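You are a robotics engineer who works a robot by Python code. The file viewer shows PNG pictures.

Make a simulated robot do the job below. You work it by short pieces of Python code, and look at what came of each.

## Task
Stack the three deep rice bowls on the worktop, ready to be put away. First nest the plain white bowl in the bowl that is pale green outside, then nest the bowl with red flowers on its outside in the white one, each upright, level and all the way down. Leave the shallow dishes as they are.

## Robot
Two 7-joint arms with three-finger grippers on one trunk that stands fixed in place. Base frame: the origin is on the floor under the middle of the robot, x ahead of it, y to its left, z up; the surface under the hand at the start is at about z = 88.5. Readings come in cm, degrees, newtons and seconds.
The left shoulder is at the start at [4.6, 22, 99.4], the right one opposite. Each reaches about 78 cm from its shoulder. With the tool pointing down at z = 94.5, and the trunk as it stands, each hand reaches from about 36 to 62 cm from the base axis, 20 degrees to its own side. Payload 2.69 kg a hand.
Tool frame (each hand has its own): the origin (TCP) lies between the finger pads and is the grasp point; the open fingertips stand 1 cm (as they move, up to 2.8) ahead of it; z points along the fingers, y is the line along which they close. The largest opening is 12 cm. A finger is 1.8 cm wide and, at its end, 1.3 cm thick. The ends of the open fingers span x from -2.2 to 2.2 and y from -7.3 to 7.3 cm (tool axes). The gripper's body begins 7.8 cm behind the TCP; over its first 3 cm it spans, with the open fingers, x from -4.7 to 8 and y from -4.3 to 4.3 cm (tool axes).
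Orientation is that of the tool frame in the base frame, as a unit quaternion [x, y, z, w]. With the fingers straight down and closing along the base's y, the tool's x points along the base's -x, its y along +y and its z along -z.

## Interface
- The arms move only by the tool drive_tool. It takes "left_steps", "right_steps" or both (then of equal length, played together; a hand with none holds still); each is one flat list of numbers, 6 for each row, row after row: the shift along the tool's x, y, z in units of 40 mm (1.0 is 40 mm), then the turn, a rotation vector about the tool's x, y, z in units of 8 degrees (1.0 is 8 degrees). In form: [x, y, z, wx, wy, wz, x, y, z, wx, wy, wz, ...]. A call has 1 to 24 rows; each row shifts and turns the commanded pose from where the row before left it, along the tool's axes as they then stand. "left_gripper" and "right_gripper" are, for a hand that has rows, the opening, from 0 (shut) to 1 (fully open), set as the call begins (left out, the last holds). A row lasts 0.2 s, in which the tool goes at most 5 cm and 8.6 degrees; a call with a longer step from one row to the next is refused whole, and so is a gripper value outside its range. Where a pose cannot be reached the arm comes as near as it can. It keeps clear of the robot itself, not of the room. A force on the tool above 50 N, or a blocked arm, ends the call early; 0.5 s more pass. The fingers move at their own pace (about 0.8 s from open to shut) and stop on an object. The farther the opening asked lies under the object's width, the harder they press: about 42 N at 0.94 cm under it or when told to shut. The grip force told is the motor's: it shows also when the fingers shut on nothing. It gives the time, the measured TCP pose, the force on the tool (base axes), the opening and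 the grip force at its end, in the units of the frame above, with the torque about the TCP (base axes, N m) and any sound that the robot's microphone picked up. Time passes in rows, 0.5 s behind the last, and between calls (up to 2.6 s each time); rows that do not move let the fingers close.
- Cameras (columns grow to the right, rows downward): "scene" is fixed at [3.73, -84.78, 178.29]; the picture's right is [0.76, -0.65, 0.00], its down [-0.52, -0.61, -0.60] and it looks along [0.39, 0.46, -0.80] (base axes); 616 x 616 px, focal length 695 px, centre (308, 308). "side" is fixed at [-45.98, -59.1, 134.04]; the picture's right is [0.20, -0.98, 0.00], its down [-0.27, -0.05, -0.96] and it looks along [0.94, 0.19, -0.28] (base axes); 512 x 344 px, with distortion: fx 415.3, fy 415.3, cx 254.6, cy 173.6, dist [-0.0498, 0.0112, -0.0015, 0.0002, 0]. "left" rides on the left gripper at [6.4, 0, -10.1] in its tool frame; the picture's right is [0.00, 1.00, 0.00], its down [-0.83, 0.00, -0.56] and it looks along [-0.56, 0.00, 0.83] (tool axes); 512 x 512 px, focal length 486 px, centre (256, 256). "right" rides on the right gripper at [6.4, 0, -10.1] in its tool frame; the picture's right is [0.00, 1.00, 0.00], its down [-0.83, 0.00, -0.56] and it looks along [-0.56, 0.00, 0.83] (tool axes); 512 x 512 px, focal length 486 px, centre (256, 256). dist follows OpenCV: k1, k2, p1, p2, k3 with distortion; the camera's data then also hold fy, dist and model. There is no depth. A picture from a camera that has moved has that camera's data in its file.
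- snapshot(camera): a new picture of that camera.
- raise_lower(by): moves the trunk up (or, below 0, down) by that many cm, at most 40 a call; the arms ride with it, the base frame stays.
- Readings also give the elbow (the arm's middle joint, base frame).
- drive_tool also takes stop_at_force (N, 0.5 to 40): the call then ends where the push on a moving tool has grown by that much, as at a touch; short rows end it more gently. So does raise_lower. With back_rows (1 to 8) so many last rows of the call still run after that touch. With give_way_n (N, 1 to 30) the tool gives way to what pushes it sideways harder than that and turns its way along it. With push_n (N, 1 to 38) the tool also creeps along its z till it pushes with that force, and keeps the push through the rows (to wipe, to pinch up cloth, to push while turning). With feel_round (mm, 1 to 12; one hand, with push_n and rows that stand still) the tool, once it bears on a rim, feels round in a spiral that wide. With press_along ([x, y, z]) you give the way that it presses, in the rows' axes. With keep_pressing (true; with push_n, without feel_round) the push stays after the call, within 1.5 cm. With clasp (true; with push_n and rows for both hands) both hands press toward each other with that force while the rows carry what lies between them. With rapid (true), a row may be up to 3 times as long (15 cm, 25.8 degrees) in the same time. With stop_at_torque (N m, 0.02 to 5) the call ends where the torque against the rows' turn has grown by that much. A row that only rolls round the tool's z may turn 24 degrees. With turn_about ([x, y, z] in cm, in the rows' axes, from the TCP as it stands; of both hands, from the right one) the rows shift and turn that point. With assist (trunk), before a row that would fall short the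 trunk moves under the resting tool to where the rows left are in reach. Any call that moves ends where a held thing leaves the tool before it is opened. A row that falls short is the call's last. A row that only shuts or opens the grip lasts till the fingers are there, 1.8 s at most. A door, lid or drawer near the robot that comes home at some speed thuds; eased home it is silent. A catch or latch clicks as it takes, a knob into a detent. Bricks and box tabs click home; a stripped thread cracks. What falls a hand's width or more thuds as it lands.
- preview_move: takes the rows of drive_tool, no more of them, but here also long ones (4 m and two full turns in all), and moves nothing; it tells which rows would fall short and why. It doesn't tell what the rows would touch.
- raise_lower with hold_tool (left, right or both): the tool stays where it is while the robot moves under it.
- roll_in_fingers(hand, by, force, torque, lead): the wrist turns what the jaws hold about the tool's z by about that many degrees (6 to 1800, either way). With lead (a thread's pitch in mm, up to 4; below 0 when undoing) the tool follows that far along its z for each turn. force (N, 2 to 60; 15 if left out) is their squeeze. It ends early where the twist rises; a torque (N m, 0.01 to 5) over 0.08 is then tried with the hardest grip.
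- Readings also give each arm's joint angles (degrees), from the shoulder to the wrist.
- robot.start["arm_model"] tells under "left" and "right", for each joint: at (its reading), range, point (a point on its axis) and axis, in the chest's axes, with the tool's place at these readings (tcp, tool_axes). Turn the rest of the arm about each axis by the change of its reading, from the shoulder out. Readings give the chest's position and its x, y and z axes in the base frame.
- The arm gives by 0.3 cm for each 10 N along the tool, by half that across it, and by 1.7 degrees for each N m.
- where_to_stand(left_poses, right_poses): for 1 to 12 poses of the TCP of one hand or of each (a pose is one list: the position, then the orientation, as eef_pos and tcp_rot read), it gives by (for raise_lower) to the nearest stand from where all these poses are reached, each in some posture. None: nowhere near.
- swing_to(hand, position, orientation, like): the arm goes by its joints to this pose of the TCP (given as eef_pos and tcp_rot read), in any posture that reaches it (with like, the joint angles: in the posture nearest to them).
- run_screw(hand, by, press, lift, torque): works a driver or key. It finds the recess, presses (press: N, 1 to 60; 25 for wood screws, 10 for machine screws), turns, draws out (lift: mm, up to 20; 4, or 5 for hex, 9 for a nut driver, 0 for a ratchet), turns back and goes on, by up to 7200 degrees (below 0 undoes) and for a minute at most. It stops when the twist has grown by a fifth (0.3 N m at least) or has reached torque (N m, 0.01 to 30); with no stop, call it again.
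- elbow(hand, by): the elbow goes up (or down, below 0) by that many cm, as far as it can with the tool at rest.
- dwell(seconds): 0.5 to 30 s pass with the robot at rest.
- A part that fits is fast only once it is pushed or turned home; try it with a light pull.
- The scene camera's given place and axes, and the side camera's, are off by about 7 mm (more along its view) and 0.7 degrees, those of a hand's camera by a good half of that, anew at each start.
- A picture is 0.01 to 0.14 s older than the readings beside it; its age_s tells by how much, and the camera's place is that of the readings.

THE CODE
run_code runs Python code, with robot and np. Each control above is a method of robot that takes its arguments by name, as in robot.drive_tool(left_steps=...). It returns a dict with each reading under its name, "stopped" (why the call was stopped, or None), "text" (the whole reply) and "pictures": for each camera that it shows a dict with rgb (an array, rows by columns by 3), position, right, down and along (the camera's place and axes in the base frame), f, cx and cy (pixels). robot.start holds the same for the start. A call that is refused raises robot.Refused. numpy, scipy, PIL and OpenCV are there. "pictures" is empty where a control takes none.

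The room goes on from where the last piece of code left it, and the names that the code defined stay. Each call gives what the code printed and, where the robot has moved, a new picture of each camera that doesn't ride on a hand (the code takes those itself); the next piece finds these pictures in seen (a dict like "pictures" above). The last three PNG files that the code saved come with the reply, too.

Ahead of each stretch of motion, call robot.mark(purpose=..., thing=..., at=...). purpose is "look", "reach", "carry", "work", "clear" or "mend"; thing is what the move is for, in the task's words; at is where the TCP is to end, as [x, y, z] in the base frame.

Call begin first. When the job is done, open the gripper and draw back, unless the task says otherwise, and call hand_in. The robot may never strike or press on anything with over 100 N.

Request:
begin()

```text
The code runs in /workdir/runs/start0.
time: 0.0
left_eef_pos: [27.93, -3.67, 112.98]
left_tcp_rot: [0.0, 1.0, 0.0, 0.0]
left_contact_force: [0.0, 0.2, -0.5]
left_ft_torque: [0.0, 0.01, 0.0]
left_gripper_width: 12.02
left_gripper_force: 0.1
left_joint angles: [169.6, 1.4, 91.9, 67.8, -36.9, -110.3, 77.7]
left_elbow: [20.93, 19.8, 123.78]
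right_eef_pos: [34.49, -44.9, 113.08]
right_tcp_rot: [0.0, 1.0, 0.0, 0.0]
right_contact_force: [0.0, 0.4, 0.2]
right_ft_torque: [-0.02, 0.03, -0.05]
right_gripper_width: 12.02
right_gripper_force: 0.0
right_joint angles: [169.6, -0.9, -78.9, 57.6, 36.6, -111.2, -61.6]
right_elbow: [21.44, -24.28, 123.37]
trunk travel left (down, up): [-36.4, 7.4]
chest position: [2.74, -0.01, 100.3]
chest axes: [[0.9143, 0.0, -0.405], [0.0, 1.0, 0.0], [0.405, 0.0, 0.9143]]
at 0 s; pictures: scene, side
```

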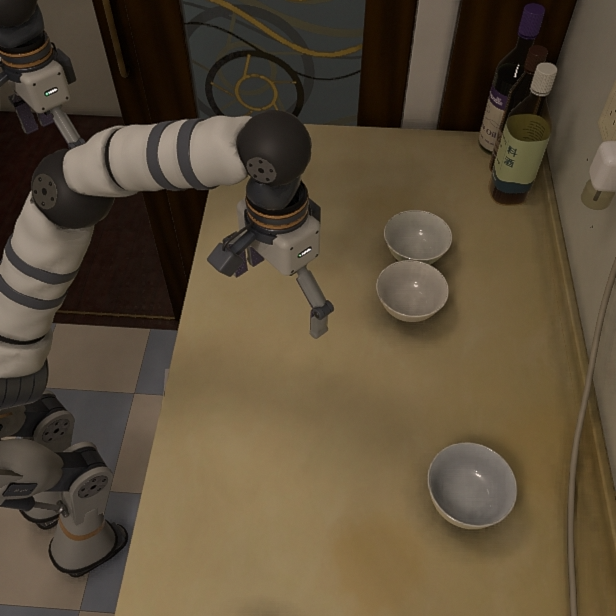

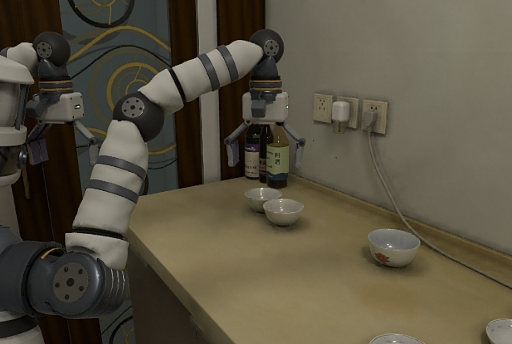

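```python
from PIL import Image
import cv2
print(robot.start.keys())
P=robot.start['pictures']
for k,v in P.items():
    print(k,{a:b for a,b in v.items() if a!='rgb'})
def save(name,rgb,box=None,s=1):
    im=Image.fromarray(np.asarray(rgb).astype(np.uint8))
    if box: im=im.crop(box)
    im=im.resize((int(im.width*s),int(im.height*s)),Image.LANCZOS)
    im.save(name)
save('a.png',P['side']['rgb'],(220,160,512,344),4)
r=robot.snapshot(camera='right'); R0=r['pictures']['right']
l=robot.snapshot(camera='left'); L0=l['pictures']['left']
save('r.png',R0['rgb'],None,1.5);save('l.png',L0['rgb'],None,1.5)
print(robot.start['arm_model'])
print(r['text'])
```

```text
dict_keys(['stopped', 'text', 'time', 'left_eef_pos', 'left_tcp_rot', 'left_contact_force', 'left_ft_torque', 'left_gripper_width', 'left_gripper_force', 'left_joint angles', 'left_elbow', 'right_eef_pos', 'right_tcp_rot', 'right_contact_force', 'right_ft_torque', 'right_gripper_width', 'right_gripper_force', 'right_joint angles', 'right_elbow', 'trunk travel left (down, up)', 'chest position', 'chest axes', 'pictures', 'arm_model'])
scene {'position': array([  3.73, -84.78, 178.29]), 'right': array([ 0.7627, -0.6467,  0.    ]), 'down': array([-0.5185, -0.6115, -0.5977]), 'along': array([ 0.3865,  0.4558, -0.8017]), 'f': 694.6, 'cx': 308.0, 'cy': 308.0, 'age_s': 0.035}
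right {'position': array([ 28.06, -44.95, 123.16]), 'right': array([-5.7e-03,  1.0e+00,  2.0e-04]), 'down': array([0.8311, 0.0047, 0.5562]), 'along': array([ 0.5562,  0.0034, -0.8311]), 'f': 485.6, 'cx': 256.0, 'cy': 256.0, 'age_s': 0.017}
left {'position': array([ 21.54,  -3.53, 123.09]), 'right': array([ 3.3e-03,  1.0e+00, -1.0e-04]), 'down': array([ 0.8306, -0.0027,  0.5569]), 'along': array([ 0.5569, -0.0018, -0.8306]), 'f': 485.6, 'cx': 256.0, 'cy': 256.0, 'age_s': 0.049}
side {'position': array([-45.98, -59.1 , 134.04]), 'right': array([ 0.1976, -0.9803,  0.    ]), 'down': array([-0.2721, -0.0548, -0.9607]), 'along': array([ 0.9418,  0.1898, -0.2776]), 'f': 415.3, 'cx': 254.6, 'cy': 173.6, 'fy': 415.3, 'dist': array([-0.0498,  0.0112, -0.0015,  0.0002,  0.    ]), 'model': 'radial', 'age_s': 0.028}
{'left': {'at': [169.6, 1.39, 91.9, 67.79, -36.92, -110.33, 77.66], 'range': [[-66.0, 170.0], [-23.0, 147.0], [-147.0, 147.0], [2.0, 144.0], [-164.0, 164.0], [-115.0, 115.0], [-172.0, 172.0]], 'point': [[2.0, 15.42, 0.0], [2.0, 22.02, 0.0], [3.58, 22.23, 8.59], [7.18, 19.9, 28.72], [8.04, 13.16, 34.7], [8.81, -3.58, 42.0], [11.05, -3.59, 36.97]], 'axis': [[0.0, -1.0, 0.0], [-0.9836, 0.0, 0.1806], [-0.1805, -0.0243, -0.9833], [0.9832, -0.0331, -0.1797], [-0.0421, 0.9158, -0.3994], [-0.8928, -0.2139, -0.3964], [-0.4059, 0.0004, 0.9139]], 'slides': [False, False, False, False, False, False, False], 'tcp': [17.76, -3.59, 21.86], 'tool_axes': [[-0.9139, -0.0002, -0.4059], [0.0, 1.0, -0.0005], [0.4059, -0.0004, -0.9139]]}, 'right': {'at': [169.6, -0.86, -78.93, 57.56, 36.58, -111.2, -61.63], 'range': [[-66.0, 170.0], [-23.0, 147.0], [-147.0, 147.0], [2.0, 144.0], [-164.0, 164.0], [-115.0, 115.0], [-172.0, 172.0]], 'point': [[2.0, -15.42, 0.0], [2.0, -22.02, 0.0], [3.58, -21.89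, 8.59], [7.8, -24.36, 28.58], [10.16, -29.89, 35.35], [14.89, -44.88, 44.68], [17.12, -44.89, 39.65]], 'axis': [[0.0, -1.0, 0.0], [0.9836, 0.0, -0.1806], [0.1806, 0.015, 0.9834], [0.9647, 0.1919, -0.1801], [0.2584, -0.8201, 0.5105], [-0.8043, -0.4754, -0.3565], [0.4054, -0.0003, -0.9141]], 'slides': [False, False, False, False, False, False, False], 'tcp': [23.82, -44.89, 24.53], 'tool_axes': [[-0.9141, -0.0002, -0.4054], [0.0, 1.0, -0.0004], [0.4054, -0.0003, -0.9141]]}}
taken
at 0 s; pictures: a.png, r.png, l.png
```

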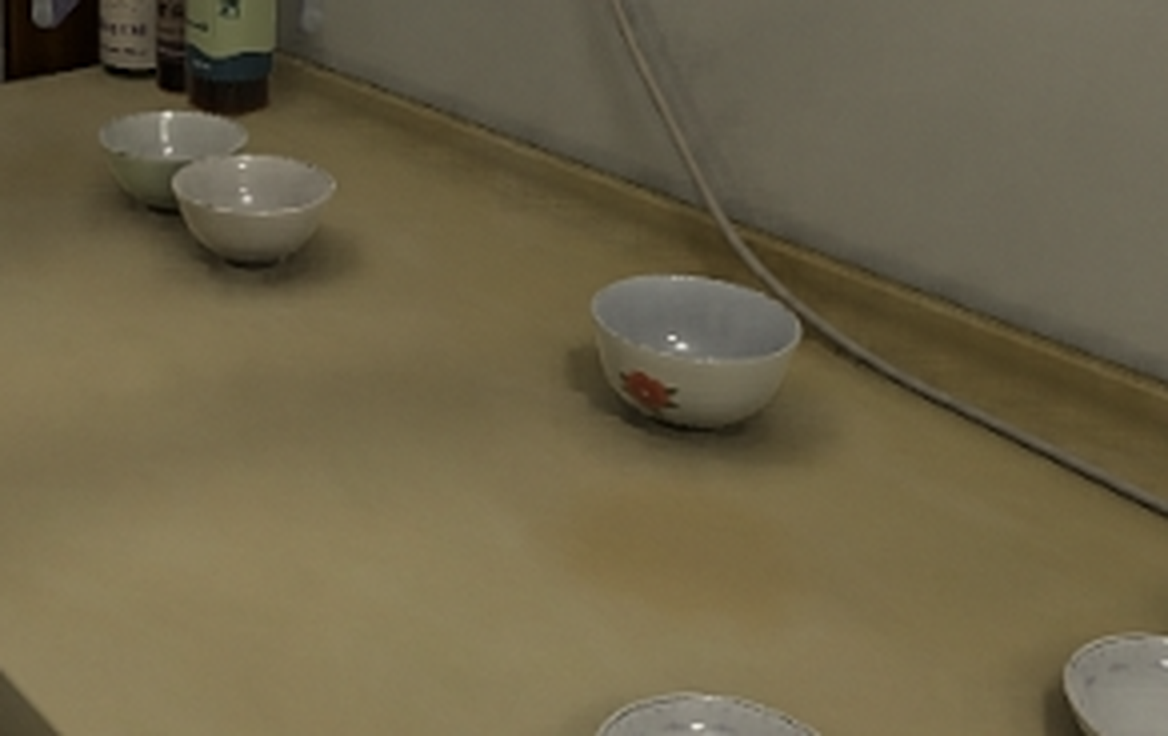

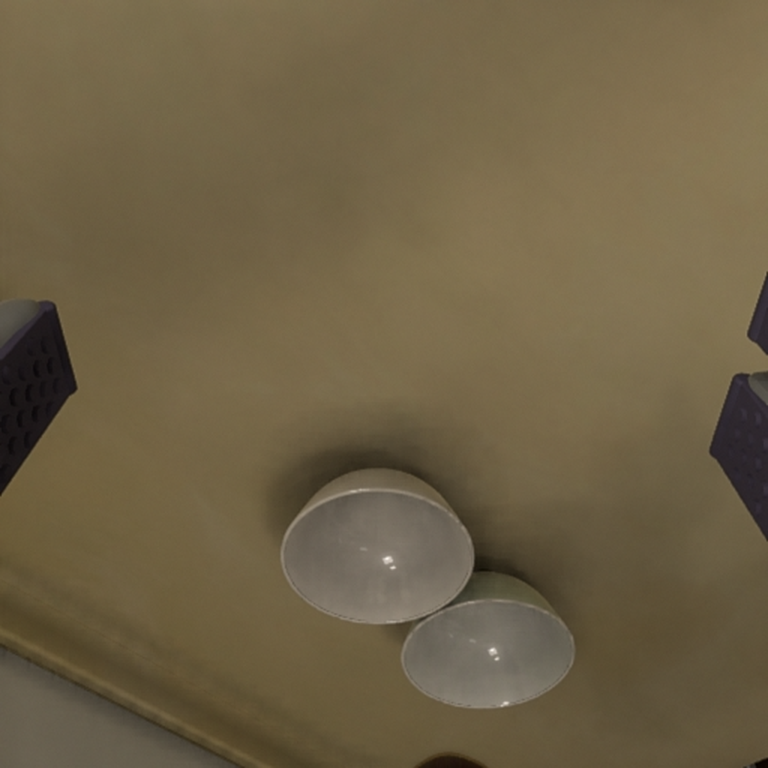

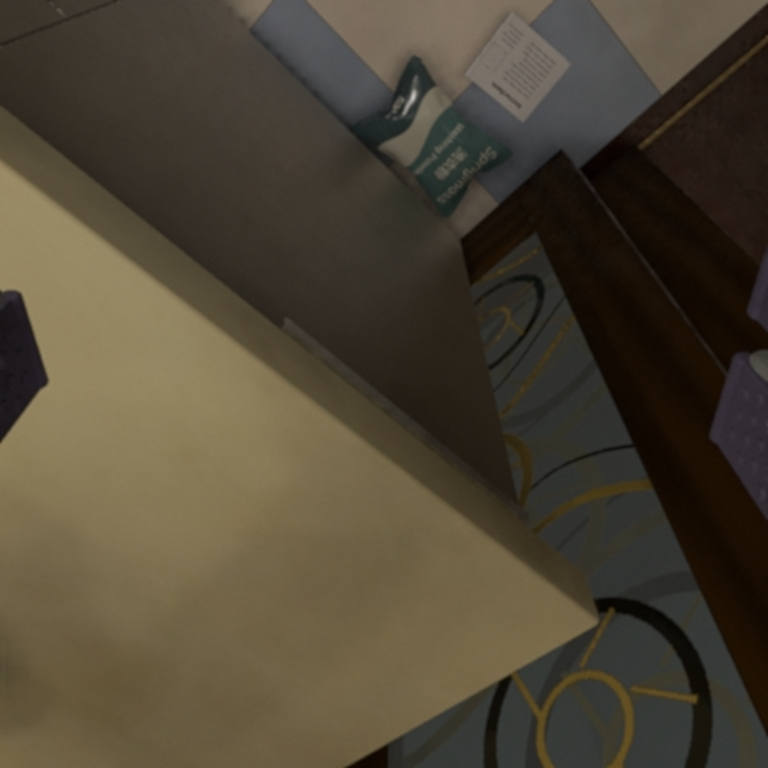

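```python
save('a.png',P['scene']['rgb'],(360,195,480,335),7)
save('b.png',P['scene']['rgb'],(410,425,540,545),7)
save('c.png',R0['rgb'],(170,295,400,485),5)
```

```text
at 0 s; pictures: a.png, b.png, c.png
```

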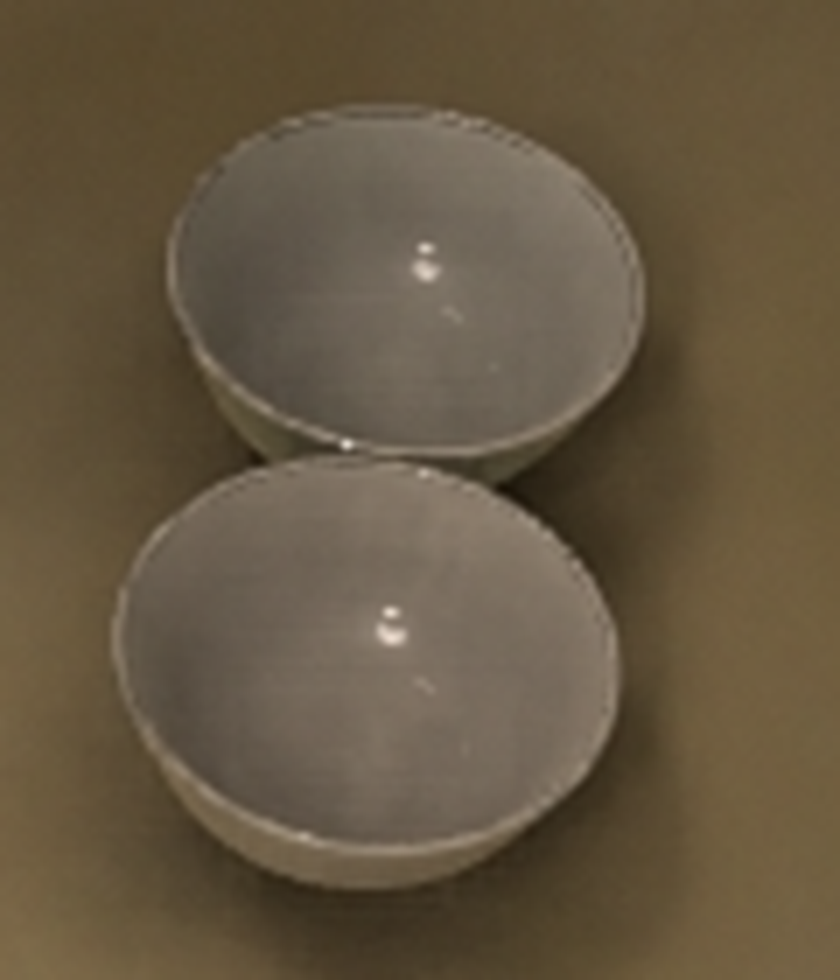

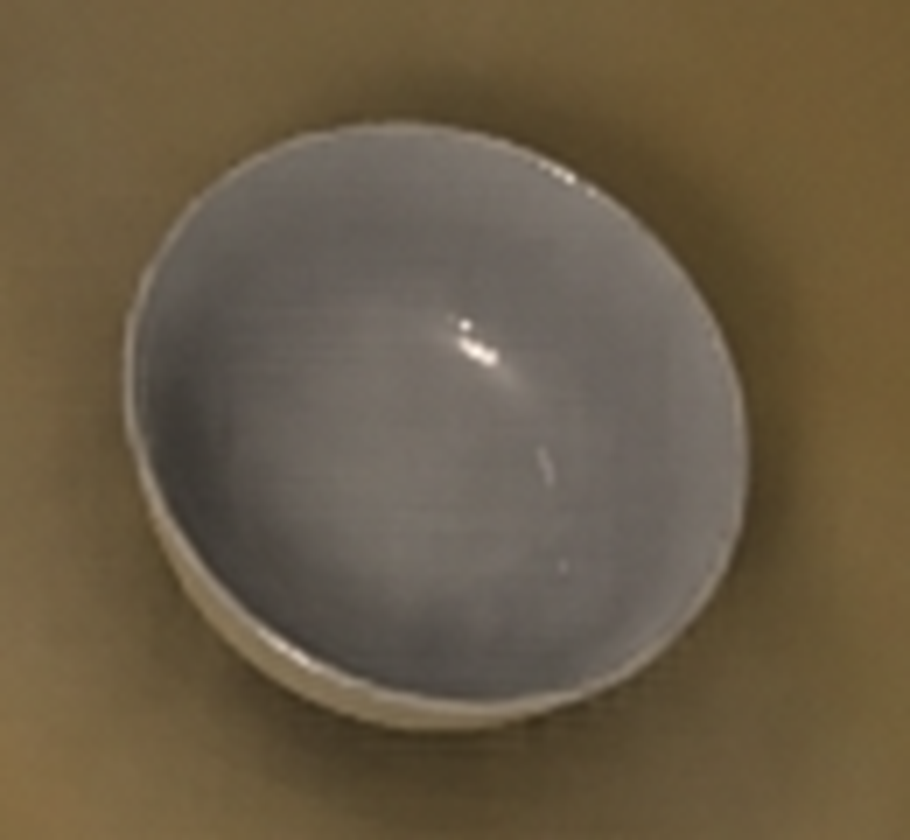

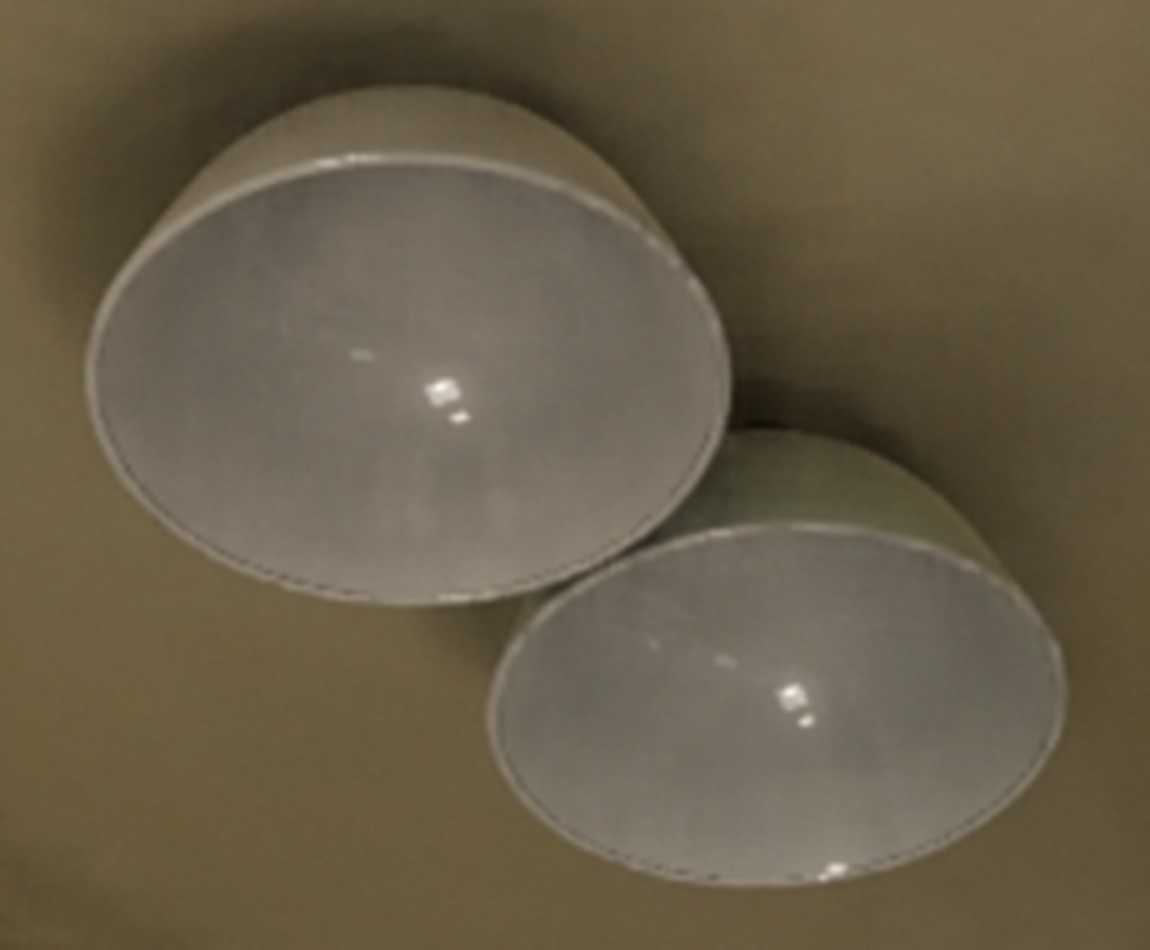

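```python
from scipy.optimize import least_squares
from scipy.spatial.transform import Rotation as Rot
def proj(c,X):
    X=np.atleast_2d(X)-np.array(c['position'])
    x=X@c['right'];y=X@c['down'];z=X@c['along']
    x=x/z;y=y/z
    if 'dist' in c:
        k1,k2,p1,p2,k3=c['dist'];r2=x*x+y*y
        k=1+k1*r2+k2*r2**2+k3*r2**3
        x,y=x*k+2*p1*x*y+p2*(r2+2*x*x),y*k+p1*(r2+2*y*y)+2*p2*x*y
    return np.c_[c['f']*x+c['cx'],c.get('fy',c['f'])*y+c['cy']]
def ray(c,uv):
    uv=np.atleast_2d(np.array(uv,float))
    if 'dist' in c:
        K=np.array([[c['f'],0,c['cx']],[0,c['fy'],c['cy']],[0,0,1]])
        xy=cv2.undistortPoints(uv.reshape(-1,1,2),K,np.array(c['dist'])).reshape(-1,2)
    else: xy=(uv-[c['cx'],c['cy']])/c['f']
    return xy[:,:1]*c['right']+xy[:,1:]*c['down']+c['along']
def onz(c,uv,z):
    d=ray(c,uv);p=np.array(c['position'])
    return p+d*((z-p[2])/d[:,2:])
def cvt(pts,o,s): return np.array(pts,float)/s+o
obs={'white':[(P['scene'],cvt([(113,640),(130,570),(190,500),(270,463),(350,455),(450,474),(530,517),(595,590),(622,680),(600,760),(540,815),(460,846),(380,853),(300,840),(220,806),(150,740)],(360,195),7)),
 (R0,cvt([(85,375),(110,290),(180,218),(270,170),(390,152),(500,163),(600,198),(690,270),(732,380),(705,470),(630,548),(530,593),(410,606),(290,590),(190,545),(115,465)],(170,295),5)),
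 (P['side'],cvt([(172,185),(200,162),(250,154),(300,160),(336,183),(310,206),(255,215),(200,207)],(220,160),4))],
'green':[(P['scene'],cvt([(167,270),(190,190),(260,128),(380,102),(480,118),(570,165),(630,235),(646,300),(620,375),(550,428),(440,456),(340,447),(250,408),(190,345)],(360,195),7)),
 (R0,cvt([(487,715),(510,645),(570,587),(670,540),(790,522),(900,533),(1000,572),(1055,635),(1067,695),(1040,765),(970,825),(870,870),(760,886),(650,875),(560,832),(505,775)],(170,295),5)),
 (P['side'],cvt([(99,137),(125,117),(175,110),(220,116),(249,135),(230,153),(130,157)],(220,160),4))],
'red':[(P['scene'],cvt([(123,370),(145,270),(200,195),(290,140),(400,121),(500,140),(600,192),(690,280),(740,385),(750,470),(730,560),(670,645),(580,698),(480,712),(380,700),(290,663),(200,580),(145,480)],(410,425),7)),
 (P['side'],cvt([(590,308),(615,283),(675,274),(740,284),(785,305),(802,330),(780,354),(720,364),(660,357),(610,335)],(220,160),4))]}
def fit(ob,x0,fix=None):
    def res(p):
        p=p.copy()
        if fix: 
            for k,v in fix.items(): p[k]=v
        o=[]
        for c,uv in ob:
            X=onz(c,uv,p[2]); o+=list(np.hypot(X[:,0]-p[0],X[:,1]-p[1])-p[3])
        return o
    s=least_squares(res,x0);return s.x,np.std(s.fun)
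for k,ob in obs.items():
    x0=np.r_[onz(ob[0][0],ob[0][1],94).mean(0),5.5]
    print(k,fit(ob,x0))
    for z in (93,94,95):
        print('  ',z,[np.round(fit([o],x0,{2:z})[0][[0,1,3]],2) for o in ob])
```

```text
white (array([ 59.06176454, -45.04017001,  94.52384764,   5.55910667]), np.float64(0.38367155155574745))
   93 [array([ 59.88, -43.84,   5.66]), array([ 60.95, -45.12,   5.78]), array([ 62.95, -45.41,   5.89])]
   94 [array([ 59.22, -44.32,   5.6 ]), array([ 59.86, -45.12,   5.59]), array([ 60.3 , -45.74,   5.75])]
   95 [array([ 58.56, -44.8 ,   5.53]), array([ 58.77, -45.11,   5.4 ]), array([ 57.64, -46.08,   5.6 ])]
green (array([ 67.44433547, -38.05781086,  94.73109742,   5.52495112]), np.float64(0.4274252587780977))
   93 [array([ 68.65, -36.43,   5.69]), array([ 70.05, -37.8 ,   5.78]), array([ 72.17, -38.05,   5.86])]
   94 [array([ 67.89, -36.99,   5.62]), array([ 68.66, -38.04,   5.59]), array([ 69.29, -38.56,   5.71])]
   95 [array([ 67.13, -37.56,   5.56]), array([ 67.27, -38.28,   5.39]), array([ 66.41, -39.07,   5.57])]
red (array([ 41.75918454, -72.08143222,  94.99494103,   5.64201725]), np.float64(0.3352183916291866))
   93 [array([ 42.76, -71.45,   5.71]), array([ 46.04, -73.34,   6.02])]
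   94 [array([ 42.31, -71.61,   5.65]), array([ 43.8 , -73.  ,   5.87])]
   95 [array([ 41.85, -71.77,   5.58]), array([ 41.55, -72.65,   5.73])]
at 0 s; pictures: none, as the robot has not moved
```

```python
Rdown=Rot.from_quat([0,1,0,0])
def ori(yaw,tilt=0,roll=0):
    # yaw about base z; tilt: fingers lean forward (about the closing line)
    return Rot.from_euler('z',yaw,degrees=True)*Rot.from_euler('y',-tilt,degrees=True)*Rot.from_euler('x',roll,degrees=True)*Rdown
print(ori(0,20).as_matrix().round(2))
for name,p,yaw in [('white',[59.3,-45,95],-10),('green',[68,-38.1,96.5],-10),('greenup',[68,-38.1,103],-10),('red',[42,-72,95.3],-50)]:
    for t in (0,10,20,30,40):
        r=robot.where_to_stand(right_poses=[list(p)+list(ori(yaw,t).as_quat())])
        print(name,t,r['text'][:300].replace('\n',' | '))
```

```text
[[-0.94  0.    0.34]
 [ 0.    1.    0.  ]
 [-0.34  0.   -0.94]]
white 0 by: None
white 10 by: None
white 20 by: None
white 30 by: 0.0
white 40 by: 0.0
green 0 by: None
green 10 by: None
green 20 by: None
green 30 by: None
green 40 by: 0.0
greenup 0 by: None
greenup 10 by: None
greenup 20 by: None
greenup 30 by: None
greenup 40 by: None
red 0 by: None
red 10 by: None
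red 20 by: None
red 30 by: None
red 40 by: 0.0
at 0 s; pictures: scene, side
```

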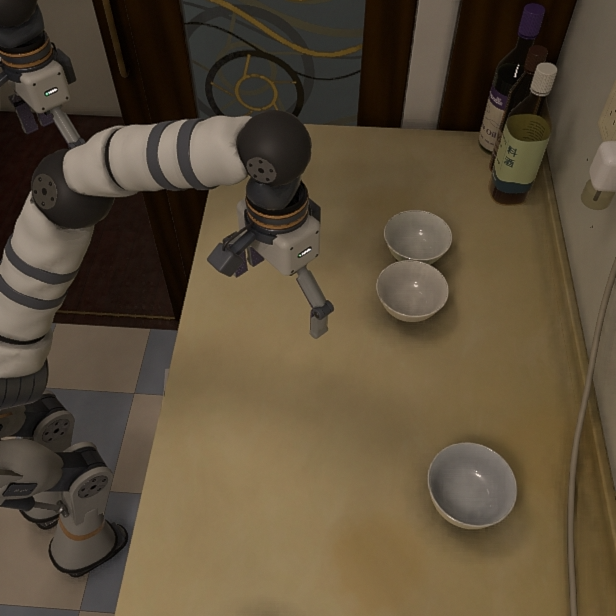

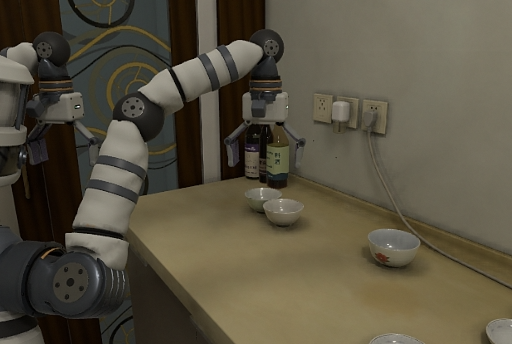

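```python
AM=robot.start['arm_model']['right']
def fk(q,chp=robot.start['chest position'],cha=robot.start['chest axes']):
    Rm=np.eye(3);t=np.zeros(3);pts=[]
    for i in range(7):
        a=np.array(AM['axis'][i]);a=a/np.linalg.norm(a);p=np.array(AM['point'][i])
        pts.append(Rm@p+t)
        Ri=Rot.from_rotvec(a*np.radians(q[i]-AM['at'][i])).as_matrix()
        t=Rm@(p-Ri@p)+t;Rm=Rm@Ri
    C=np.array(cha).T;cp=np.array(chp)
    return C@(Rm@np.array(AM['tcp'])+t)+cp, C@Rm@np.array(AM['tool_axes']).T, [C@p+cp for p in pts]
q0=np.array(AM['at']);print(fk(q0)[:2], fk(q0)[2][3])
lo,hi=np.array(AM['range']).T
def ik(p,R,qs=q0):
    def res(q):
        a,b,_=fk(q);return np.r_[a-p,Rot.from_matrix(b@R.as_matrix().T).as_rotvec()*30,(q-qs)*0.001]
    s=least_squares(res,np.clip(qs,lo+.1,hi-.1),bounds=(lo,hi));return s.x,np.linalg.norm(s.fun[:6])
for name,p,yaw in [('white',[59.3,-45,95],-8),('green',[68,-38.1,96.5],-14),('greenup',[67,-38.5,103],-14),('greenup2',[65,-39.5,104.5],-14),('red',[42,-72,95.3],-53),('redup',[42,-72,103],-53)]:
    for t in (35,40,45,50,55):
        q,e=ik(np.array(p),ori(yaw,t))
        r=robot.where_to_stand(right_poses=[list(p)+list(ori(yaw,t).as_quat())])
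        print(name,t,q.round(0),round(e,2),fk(q)[2][3].round(0),r['text'][:30])
save('a.png',P['side']['rgb'],(238,180,312,232),14)
save('b.png',P['side']['rgb'],(360,220,430,274),14)
```

```text
(array([ 34.453276, -44.9     , 113.080679]), array([[-9.9994863e-01, -1.6200000e-04,  4.4672000e-04],
       [-2.0000000e-04,  1.0000000e+00, -3.0000000e-04],
       [-4.4672000e-04, -3.6572000e-04, -9.9994863e-01]])) [ 21.44644  -24.37     123.271694]
white 35 [149.  -3. -61.  70.  77. -59. -56.] 0.0 [ 29. -23. 115.] by: 0.0
white 40 [150.  -6. -61.  77.  85. -56. -64.] 0.0 [ 29. -22. 115.] by: 0.0
white 45 [149.  -8. -62.  83.  95. -55. -73.] 0.0 [ 29. -21. 115.] by: 0.0
white 50 [147. -10. -64.  88. 107. -56. -80.] 0.0 [ 30. -20. 114.] by: 0.0
white 55 [145. -12. -66.  92. 117. -58. -87.] 0.0 [ 30. -19. 113.] by: 0.0
green 35 [139.  -2. -62.  37.  65. -62. -19.] 0.0 [ 32. -24. 111.] by: None
green 40 [141.  -7. -62.  50.  72. -54. -28.] 0.0 [ 31. -21. 112.] by: 0.0
green 45 [143. -11. -60.  60.  79. -47. -36.] 0.0 [ 31. -19. 112.] by: 0.0
green 50 [144. -14. -59.  67.  88. -42. -46.] 0.0 [ 30. -17. 113.] by: 0.0
green 55 [142. -17. -61.  73. 102. -39. -57.] 0.0 [ 30. -16. 112.] by: 0.0
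greenup 35 [141.   7. -63.  17.  59. -73.  -9.] 0.0 [ 31. -28. 111.] by: None
greenup 40 [146.  -4. -64.  42.  66. -62. -22.] 0.0 [ 30. -23. 114.] by: None
greenup 45 [147.  -9. -63.  53.  73. -54. -30.] 0.0 [ 30. -20. 115.] by: 0.0
greenup 50 [149. -12. -62.  62.  80. -48. -39.] 0.0 [ 29. -18. 115.] by: 0.0
greenup 55 [149. -15. -62.  70.  90. -43. -48.] 0.0 [ 29. -17. 115.] by: 0.0
greenup2 35 [146.   1. -64.  33.  62. -71. -18.] 0.0 [ 30. -25. 114.] by: None
greenup2 40 [149.  -6. -65.  48.  68. -63. -27.] 0.0 [ 29. -22. 115.] by: 0.0
greenup2 45 [151. -10. -64.  59.  74. -56. -34.] 0.0 [ 29. -20. 116.] by: 0.0
greenup2 50 [152. -13. -63.  67.  81. -50. -42.] 0.0 [ 28. -18. 116.] by: 0.0
greenup2 55 [152. -16. -63.  74.  91. -46. -52.] 0.0 [ 28. -16. 116.] by: 0.0
red 35 [149.  24. -77.  58.  65. -54. -29.] 0.0 [ 26. -36. 114.] by: 0.0
red 40 [149.  20. -76.  67.  71. -47. -37.] 0.0 [ 26. -35. 114.] by: 0.0
red 45 [150.  18. -75.  74.  80. -41. -46.] 0.0 [ 27. -33. 115.] by: 0.0
red 50 [148.  15. -75.  80.  93. -38. -57.] 0.0 [ 28. -32. 114.] by: 0.0
red 55 [143.  12. -79.  85. 110. -41. -67.] 0.0 [ 29. -31. 113.] by: 0.0
redup 35 [155.  27. -80.  42.  55. -65. -19.] 0.0 [ 23. -38. 115.] by: None
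redup 40 [155.  22. -81.  54.  61. -57. -26.] 0.0 [ 24. -35. 116.] by: 0.0
redup 45 [155.  18. -81.  64.  68. -49. -34.] 0.0 [ 25. -34. 117.] by: 0.0
redup 50 [156.  15. -79.  71.  76. -43. -42.] 0.0 [ 25. -32. 117.] by: 0.0
redup 55 [155.  13. -79.  78.  87. -38. -53.] 0.0 [ 26. -31. 117.] by: 0.0
at 0 s; pictures: scene, side, a.png, b.png
```

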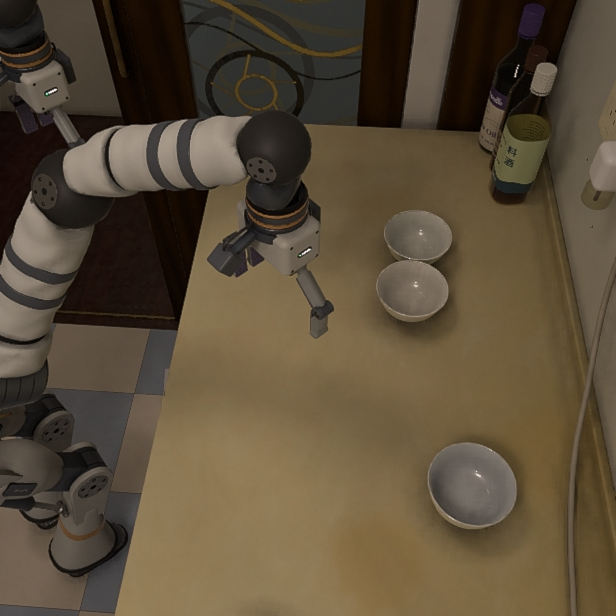

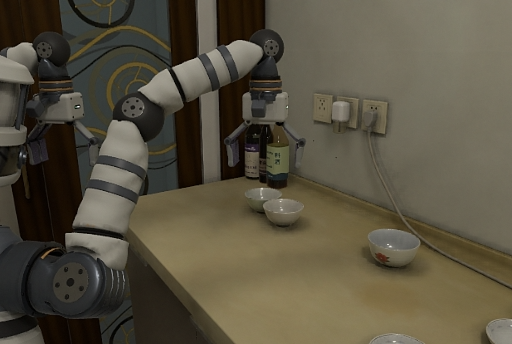

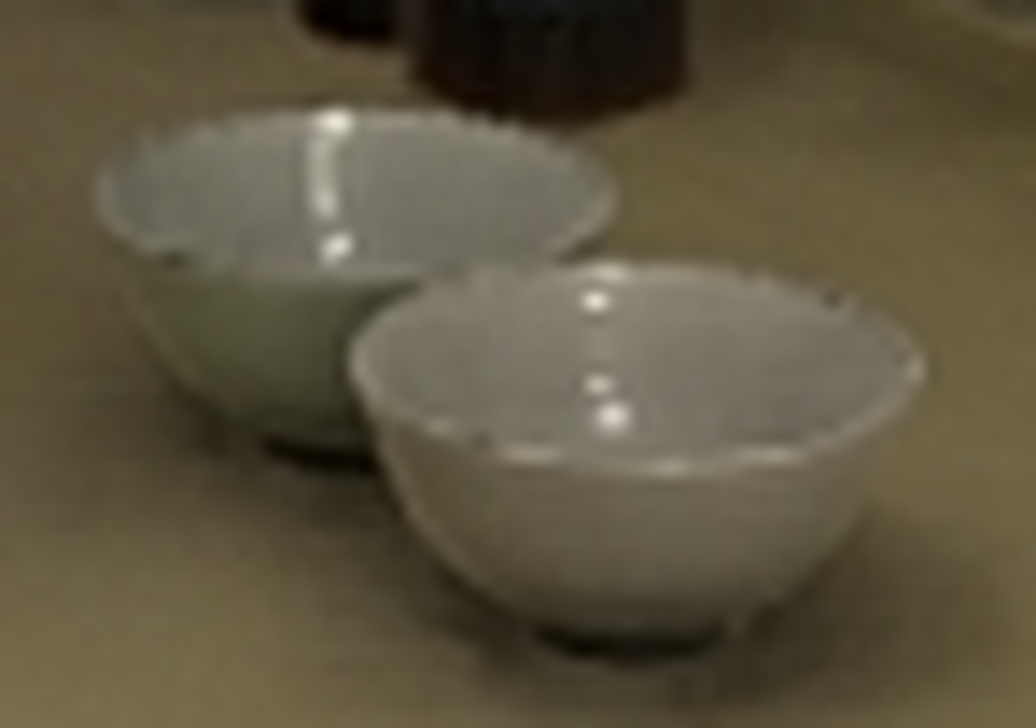

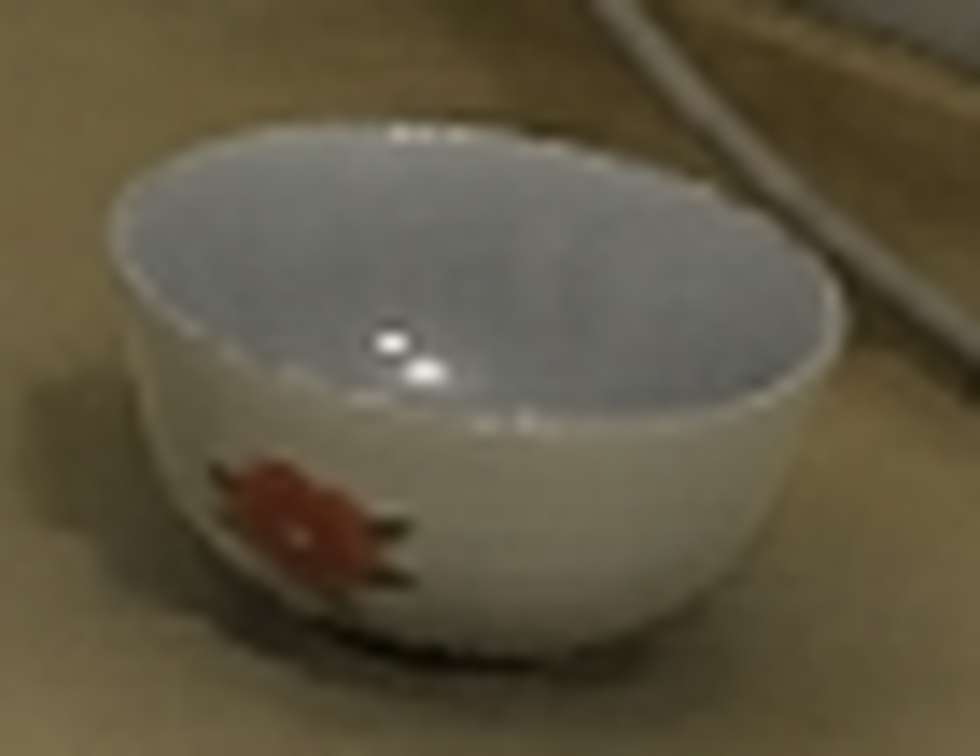

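```python
def bright(rgb,g=0.6): return (255*(np.asarray(rgb)/255.)**g).astype(np.uint8)
save('a.png',bright(R0['rgb']),(0,180,100,350),6)
save('b.png',bright(R0['rgb']),(432,170,512,380),5)
save('c.png',bright(P['scene']['rgb']),(190,150,360,350),5)
ct={'position':np.array([6.4,0,-10.1]),'right':np.array([0,1,0.]),'down':np.array([-0.8311,0,-0.5562]),'along':np.array([-0.5562,0,0.8311]),'f':485.6,'cx':256,'cy':256}
for X in [(0.9,-6,1),(-0.9,-6,1),(2.2,6,1),(0.4,6,1),(-0.4,6,1),(-2.2,6,1)]: print(X,proj(ct,np.array(X)).round(1))
```

```text
(0.9, -6, 1) [[ 18.8 192.6]]
(-0.9, -6, 1) [[ 36.7 252.1]]
(2.2, 6, 1) [[508.  143.3]]
(0.4, 6, 1) [[487.9 210.1]]
(-0.4, 6, 1) [[480.  236.5]]
(-2.2, 6, 1) [[464.  289.8]]
at 0 s; pictures: a.png, b.png, c.png
```

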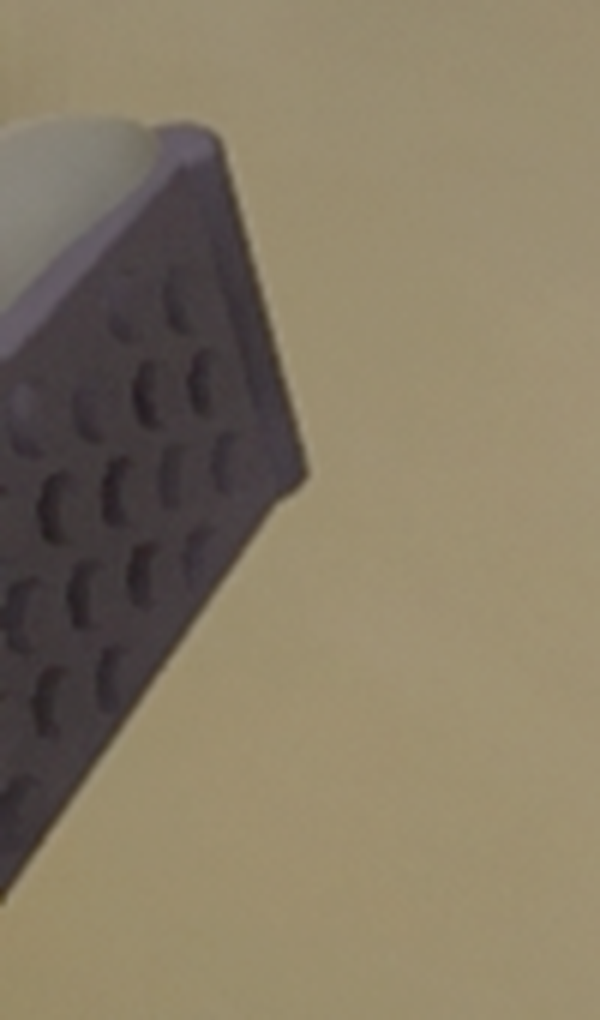

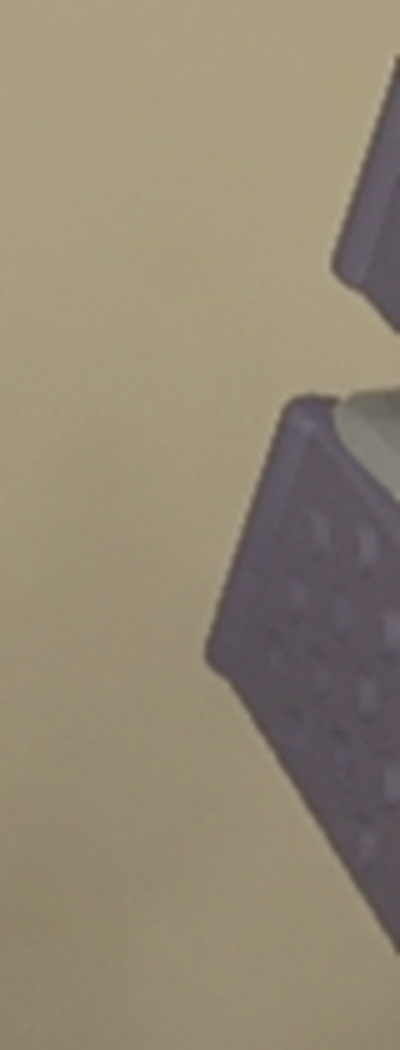

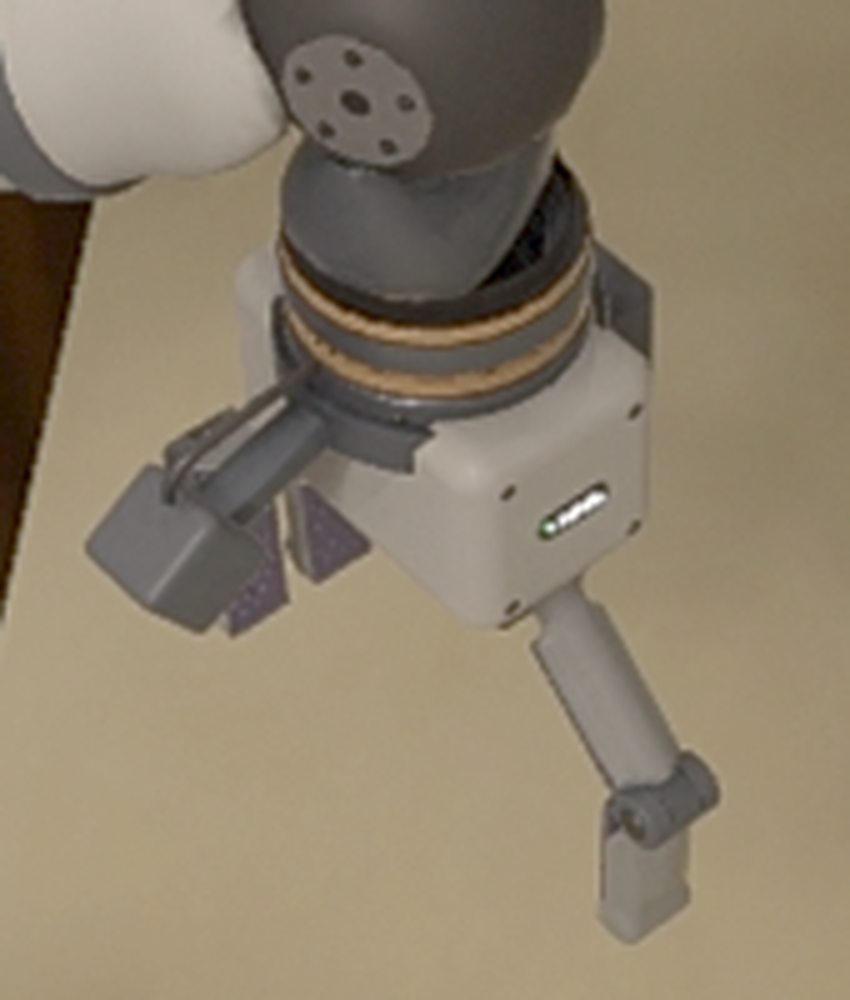

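```python
FX=np.array([(0.9,-6,1),(-0.9,-6,1),(0.4,6,1),(-0.4,6,1),(-2.2,6,1)],float)
FU=np.array([(36,202),(52,260),(498.3,225),(489,249),(473,302)],float)-0.5
def camt(d):
    Rr=Rot.from_rotvec(np.radians(d[3:6])).as_matrix()
    c=dict(ct);c['position']=ct['position']+d[:3]
    for k in('right','down','along'): c[k]=Rr@ct[k]
    return c
s=least_squares(lambda d:np.r_[(proj(camt(d),FX)-FU).ravel()/1.5,d[:3]/0.25,d[3:]/0.25],np.zeros(6));D=s.x;print(D.round(2),s.fun[:10].round(1))
def handcam(pic,d=None):
    d=D if d is None else d
    # tool frame implied by the picture's given camera pose
    A=np.c_[pic['right'],pic['down'],pic['along']];B=np.c_[ct['right'],ct['down'],ct['along']]
    Rt=A@np.linalg.inv(B);tp=np.array(pic['position'])-Rt@ct['position']
    c=camt(d);o=dict(pic);o['position']=tp+Rt@c['position']
    for k in('right','down','along'): o[k]=Rt@c[k]
    return o,tp,Rt
c,tp,Rt=handcam(R0);print(tp,Rot.from_matrix(Rt).as_rotvec(degrees=True))
for k in('white','green'):
    uv=obs[k][1][1]-0.5
    for z in(93.5,94,94.5): print(k,z,fit([(c,uv)],np.array([60,-45,z,5.5]),{2:z}))
def pose(r): return np.array(r['right_eef_pos'],float),Rot.from_quat(r['right_tcp_rot'])
def rows_from(p,R,poses):
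    out=[]
    for p2,R2 in poses:
        out+=list(R.inv().apply(p2-p)/4)+list((R.inv()*R2).as_rotvec(degrees=True)/8)
        p,R=p2,R2
    return [float(x) for x in out]
from scipy.spatial.transform import Slerp
def ease(n):
    t=np.arange(1,n+1)/n
    return 0.35*t+0.65*(3*t**2-2*t**3)
def bez(ctrl,t):
    c=[np.array(x,float) for x in ctrl]
    while len(c)>1: c=[(1-t)*a+t*b for a,b in zip(c[:-1],c[1:])]
    return c[0]
def path(p,R,ctrl,R2,n,rot_end=1.0):
    sl=Slerp([0,1],Rot.concatenate([R,R2]))
    return [(bez([p]+list(ctrl),t),sl(min(1,t/rot_end))) for t in ease(n)]
cur=robot.start
p,R=pose(cur)
yaw=-8;u=np.array([np.cos(np.radians(yaw)),np.sin(np.radians(yaw)),0])
pre=np.array([59.5,-45.3,95])-9*u+[0,0,4]
rw=rows_from(p,R,path(p,R,[pre+[-7,1,3],pre],ori(yaw,45),10))
print(pre,np.array(rw).reshape(-1,6).round(2))
print(robot.preview_move(right_steps=rw)['text'])
```

```text
[ 0.31 -0.31 -0.    0.31  0.08 -0.34] [-0.1  0.7 -0.1  0.6 -0.2 -1.   0.4  0.1 -0.1 -0.7]
[ 34.46      -44.9107638 113.06     ] [-5.17347487e-01  1.79999255e+02  1.85209546e-02]
white 93.5 (array([ 59.95205146, -45.44689188,  93.50005721,   5.66552073]), np.float64(0.0354282252672718))
white 94 (array([ 59.40925236, -45.44373547,  94.90196701,   5.57001921]), np.float64(0.0348310252944077))
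white 94.5 (array([ 58.86645347, -45.44057853,  94.50011507,   5.47451772]), np.float64(0.0342338253204458))
green 93.5 (array([ 68.76598923, -38.22957851,  93.5       ,   5.64821073]), np.float64(0.05489792472437912))
green 94 (array([ 68.07461728, -38.34808105,  95.04076574,   5.55300099]), np.float64(0.053972531511618266))
green 94.5 (array([ 67.38324505, -38.46658392,  98.18709234,   5.45779127]), np.float64(0.053047138299359274))
[ 50.58758738 -44.04744209  99.        ] [[-0.24  0.05  0.29  0.02 -0.3   0.05]
 [-0.36  0.07  0.45  0.03 -0.47  0.08]
 [-0.41  0.08  0.56  0.04 -0.61  0.1 ]
 [-0.41  0.08  0.62  0.05 -0.69  0.12]
 [-0.37  0.07  0.63  0.05 -0.74  0.12]
 [-0.31  0.06  0.59  0.05 -0.74  0.12]
 [-0.25  0.04  0.52  0.05 -0.69  0.12]
 [-0.19  0.02  0.43  0.04 -0.61  0.1 ]
 [-0.14  0.01  0.32  0.03 -0.47  0.08]
 [-0.08  0.    0.19  0.02 -0.3   0.05]]
every row is in reach
at 0 s; pictures: scene, side
```

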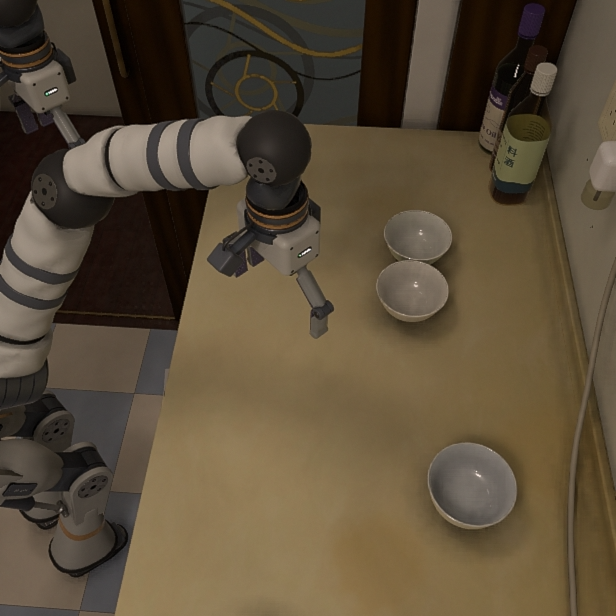

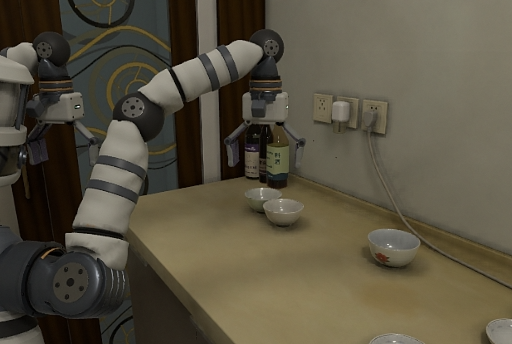

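```python
robot.mark(purpose='reach',thing='plain white bowl',at=[59.4,-45.4,94.6])
cur=robot.drive_tool(right_steps=rw,right_gripper=1.0)
print(cur['text'])
R1=robot.snapshot(camera='right')['pictures']['right']
save('a.png',bright(R1['rgb'],0.8),None,2)
```

```text
time: 2.5
left_eef_pos: [27.93, -3.69, 112.98]
left_tcp_rot: [0.0, 1.0, 0.0, 0.0]
left_contact_force: [-0.4, -0.6, 0.4]
left_ft_torque: [0.01, 0.0, -0.02]
left_gripper_width: 12.02
left_gripper_force: 0.2
left_joint angles: [169.8, 1.3, 92.0, 67.5, -36.9, -110.5, 77.6]
left_elbow: [21.26, 19.85, 123.46]
right_eef_pos: [50.51, -44.17, 98.87]
right_tcp_rot: [0.065, 0.923, -0.027, 0.38]
right_contact_force: [-0.1, -0.4, -0.4]
right_ft_torque: [-0.02, -0.04, 0.0]
right_gripper_width: 12.02
right_gripper_force: 0.1
right_joint angles: [160.1, -14.7, -67.4, 102.4, 93.1, -62.2, -82.2]
right_elbow: [25.28, -17.42, 119.34]
right joints allow a turn about the tool's z of: [250.0, -10.0]
trunk travel left (down, up): [-36.4, 7.4]
chest position: [2.8, -0.12, 100.1]
chest axes: [[0.9133, 0.0, -0.4073], [0.0, 1.0, 0.0001], [0.4073, -0.0001, 0.9133]]
at 2 s; pictures: scene, side, a.png
```

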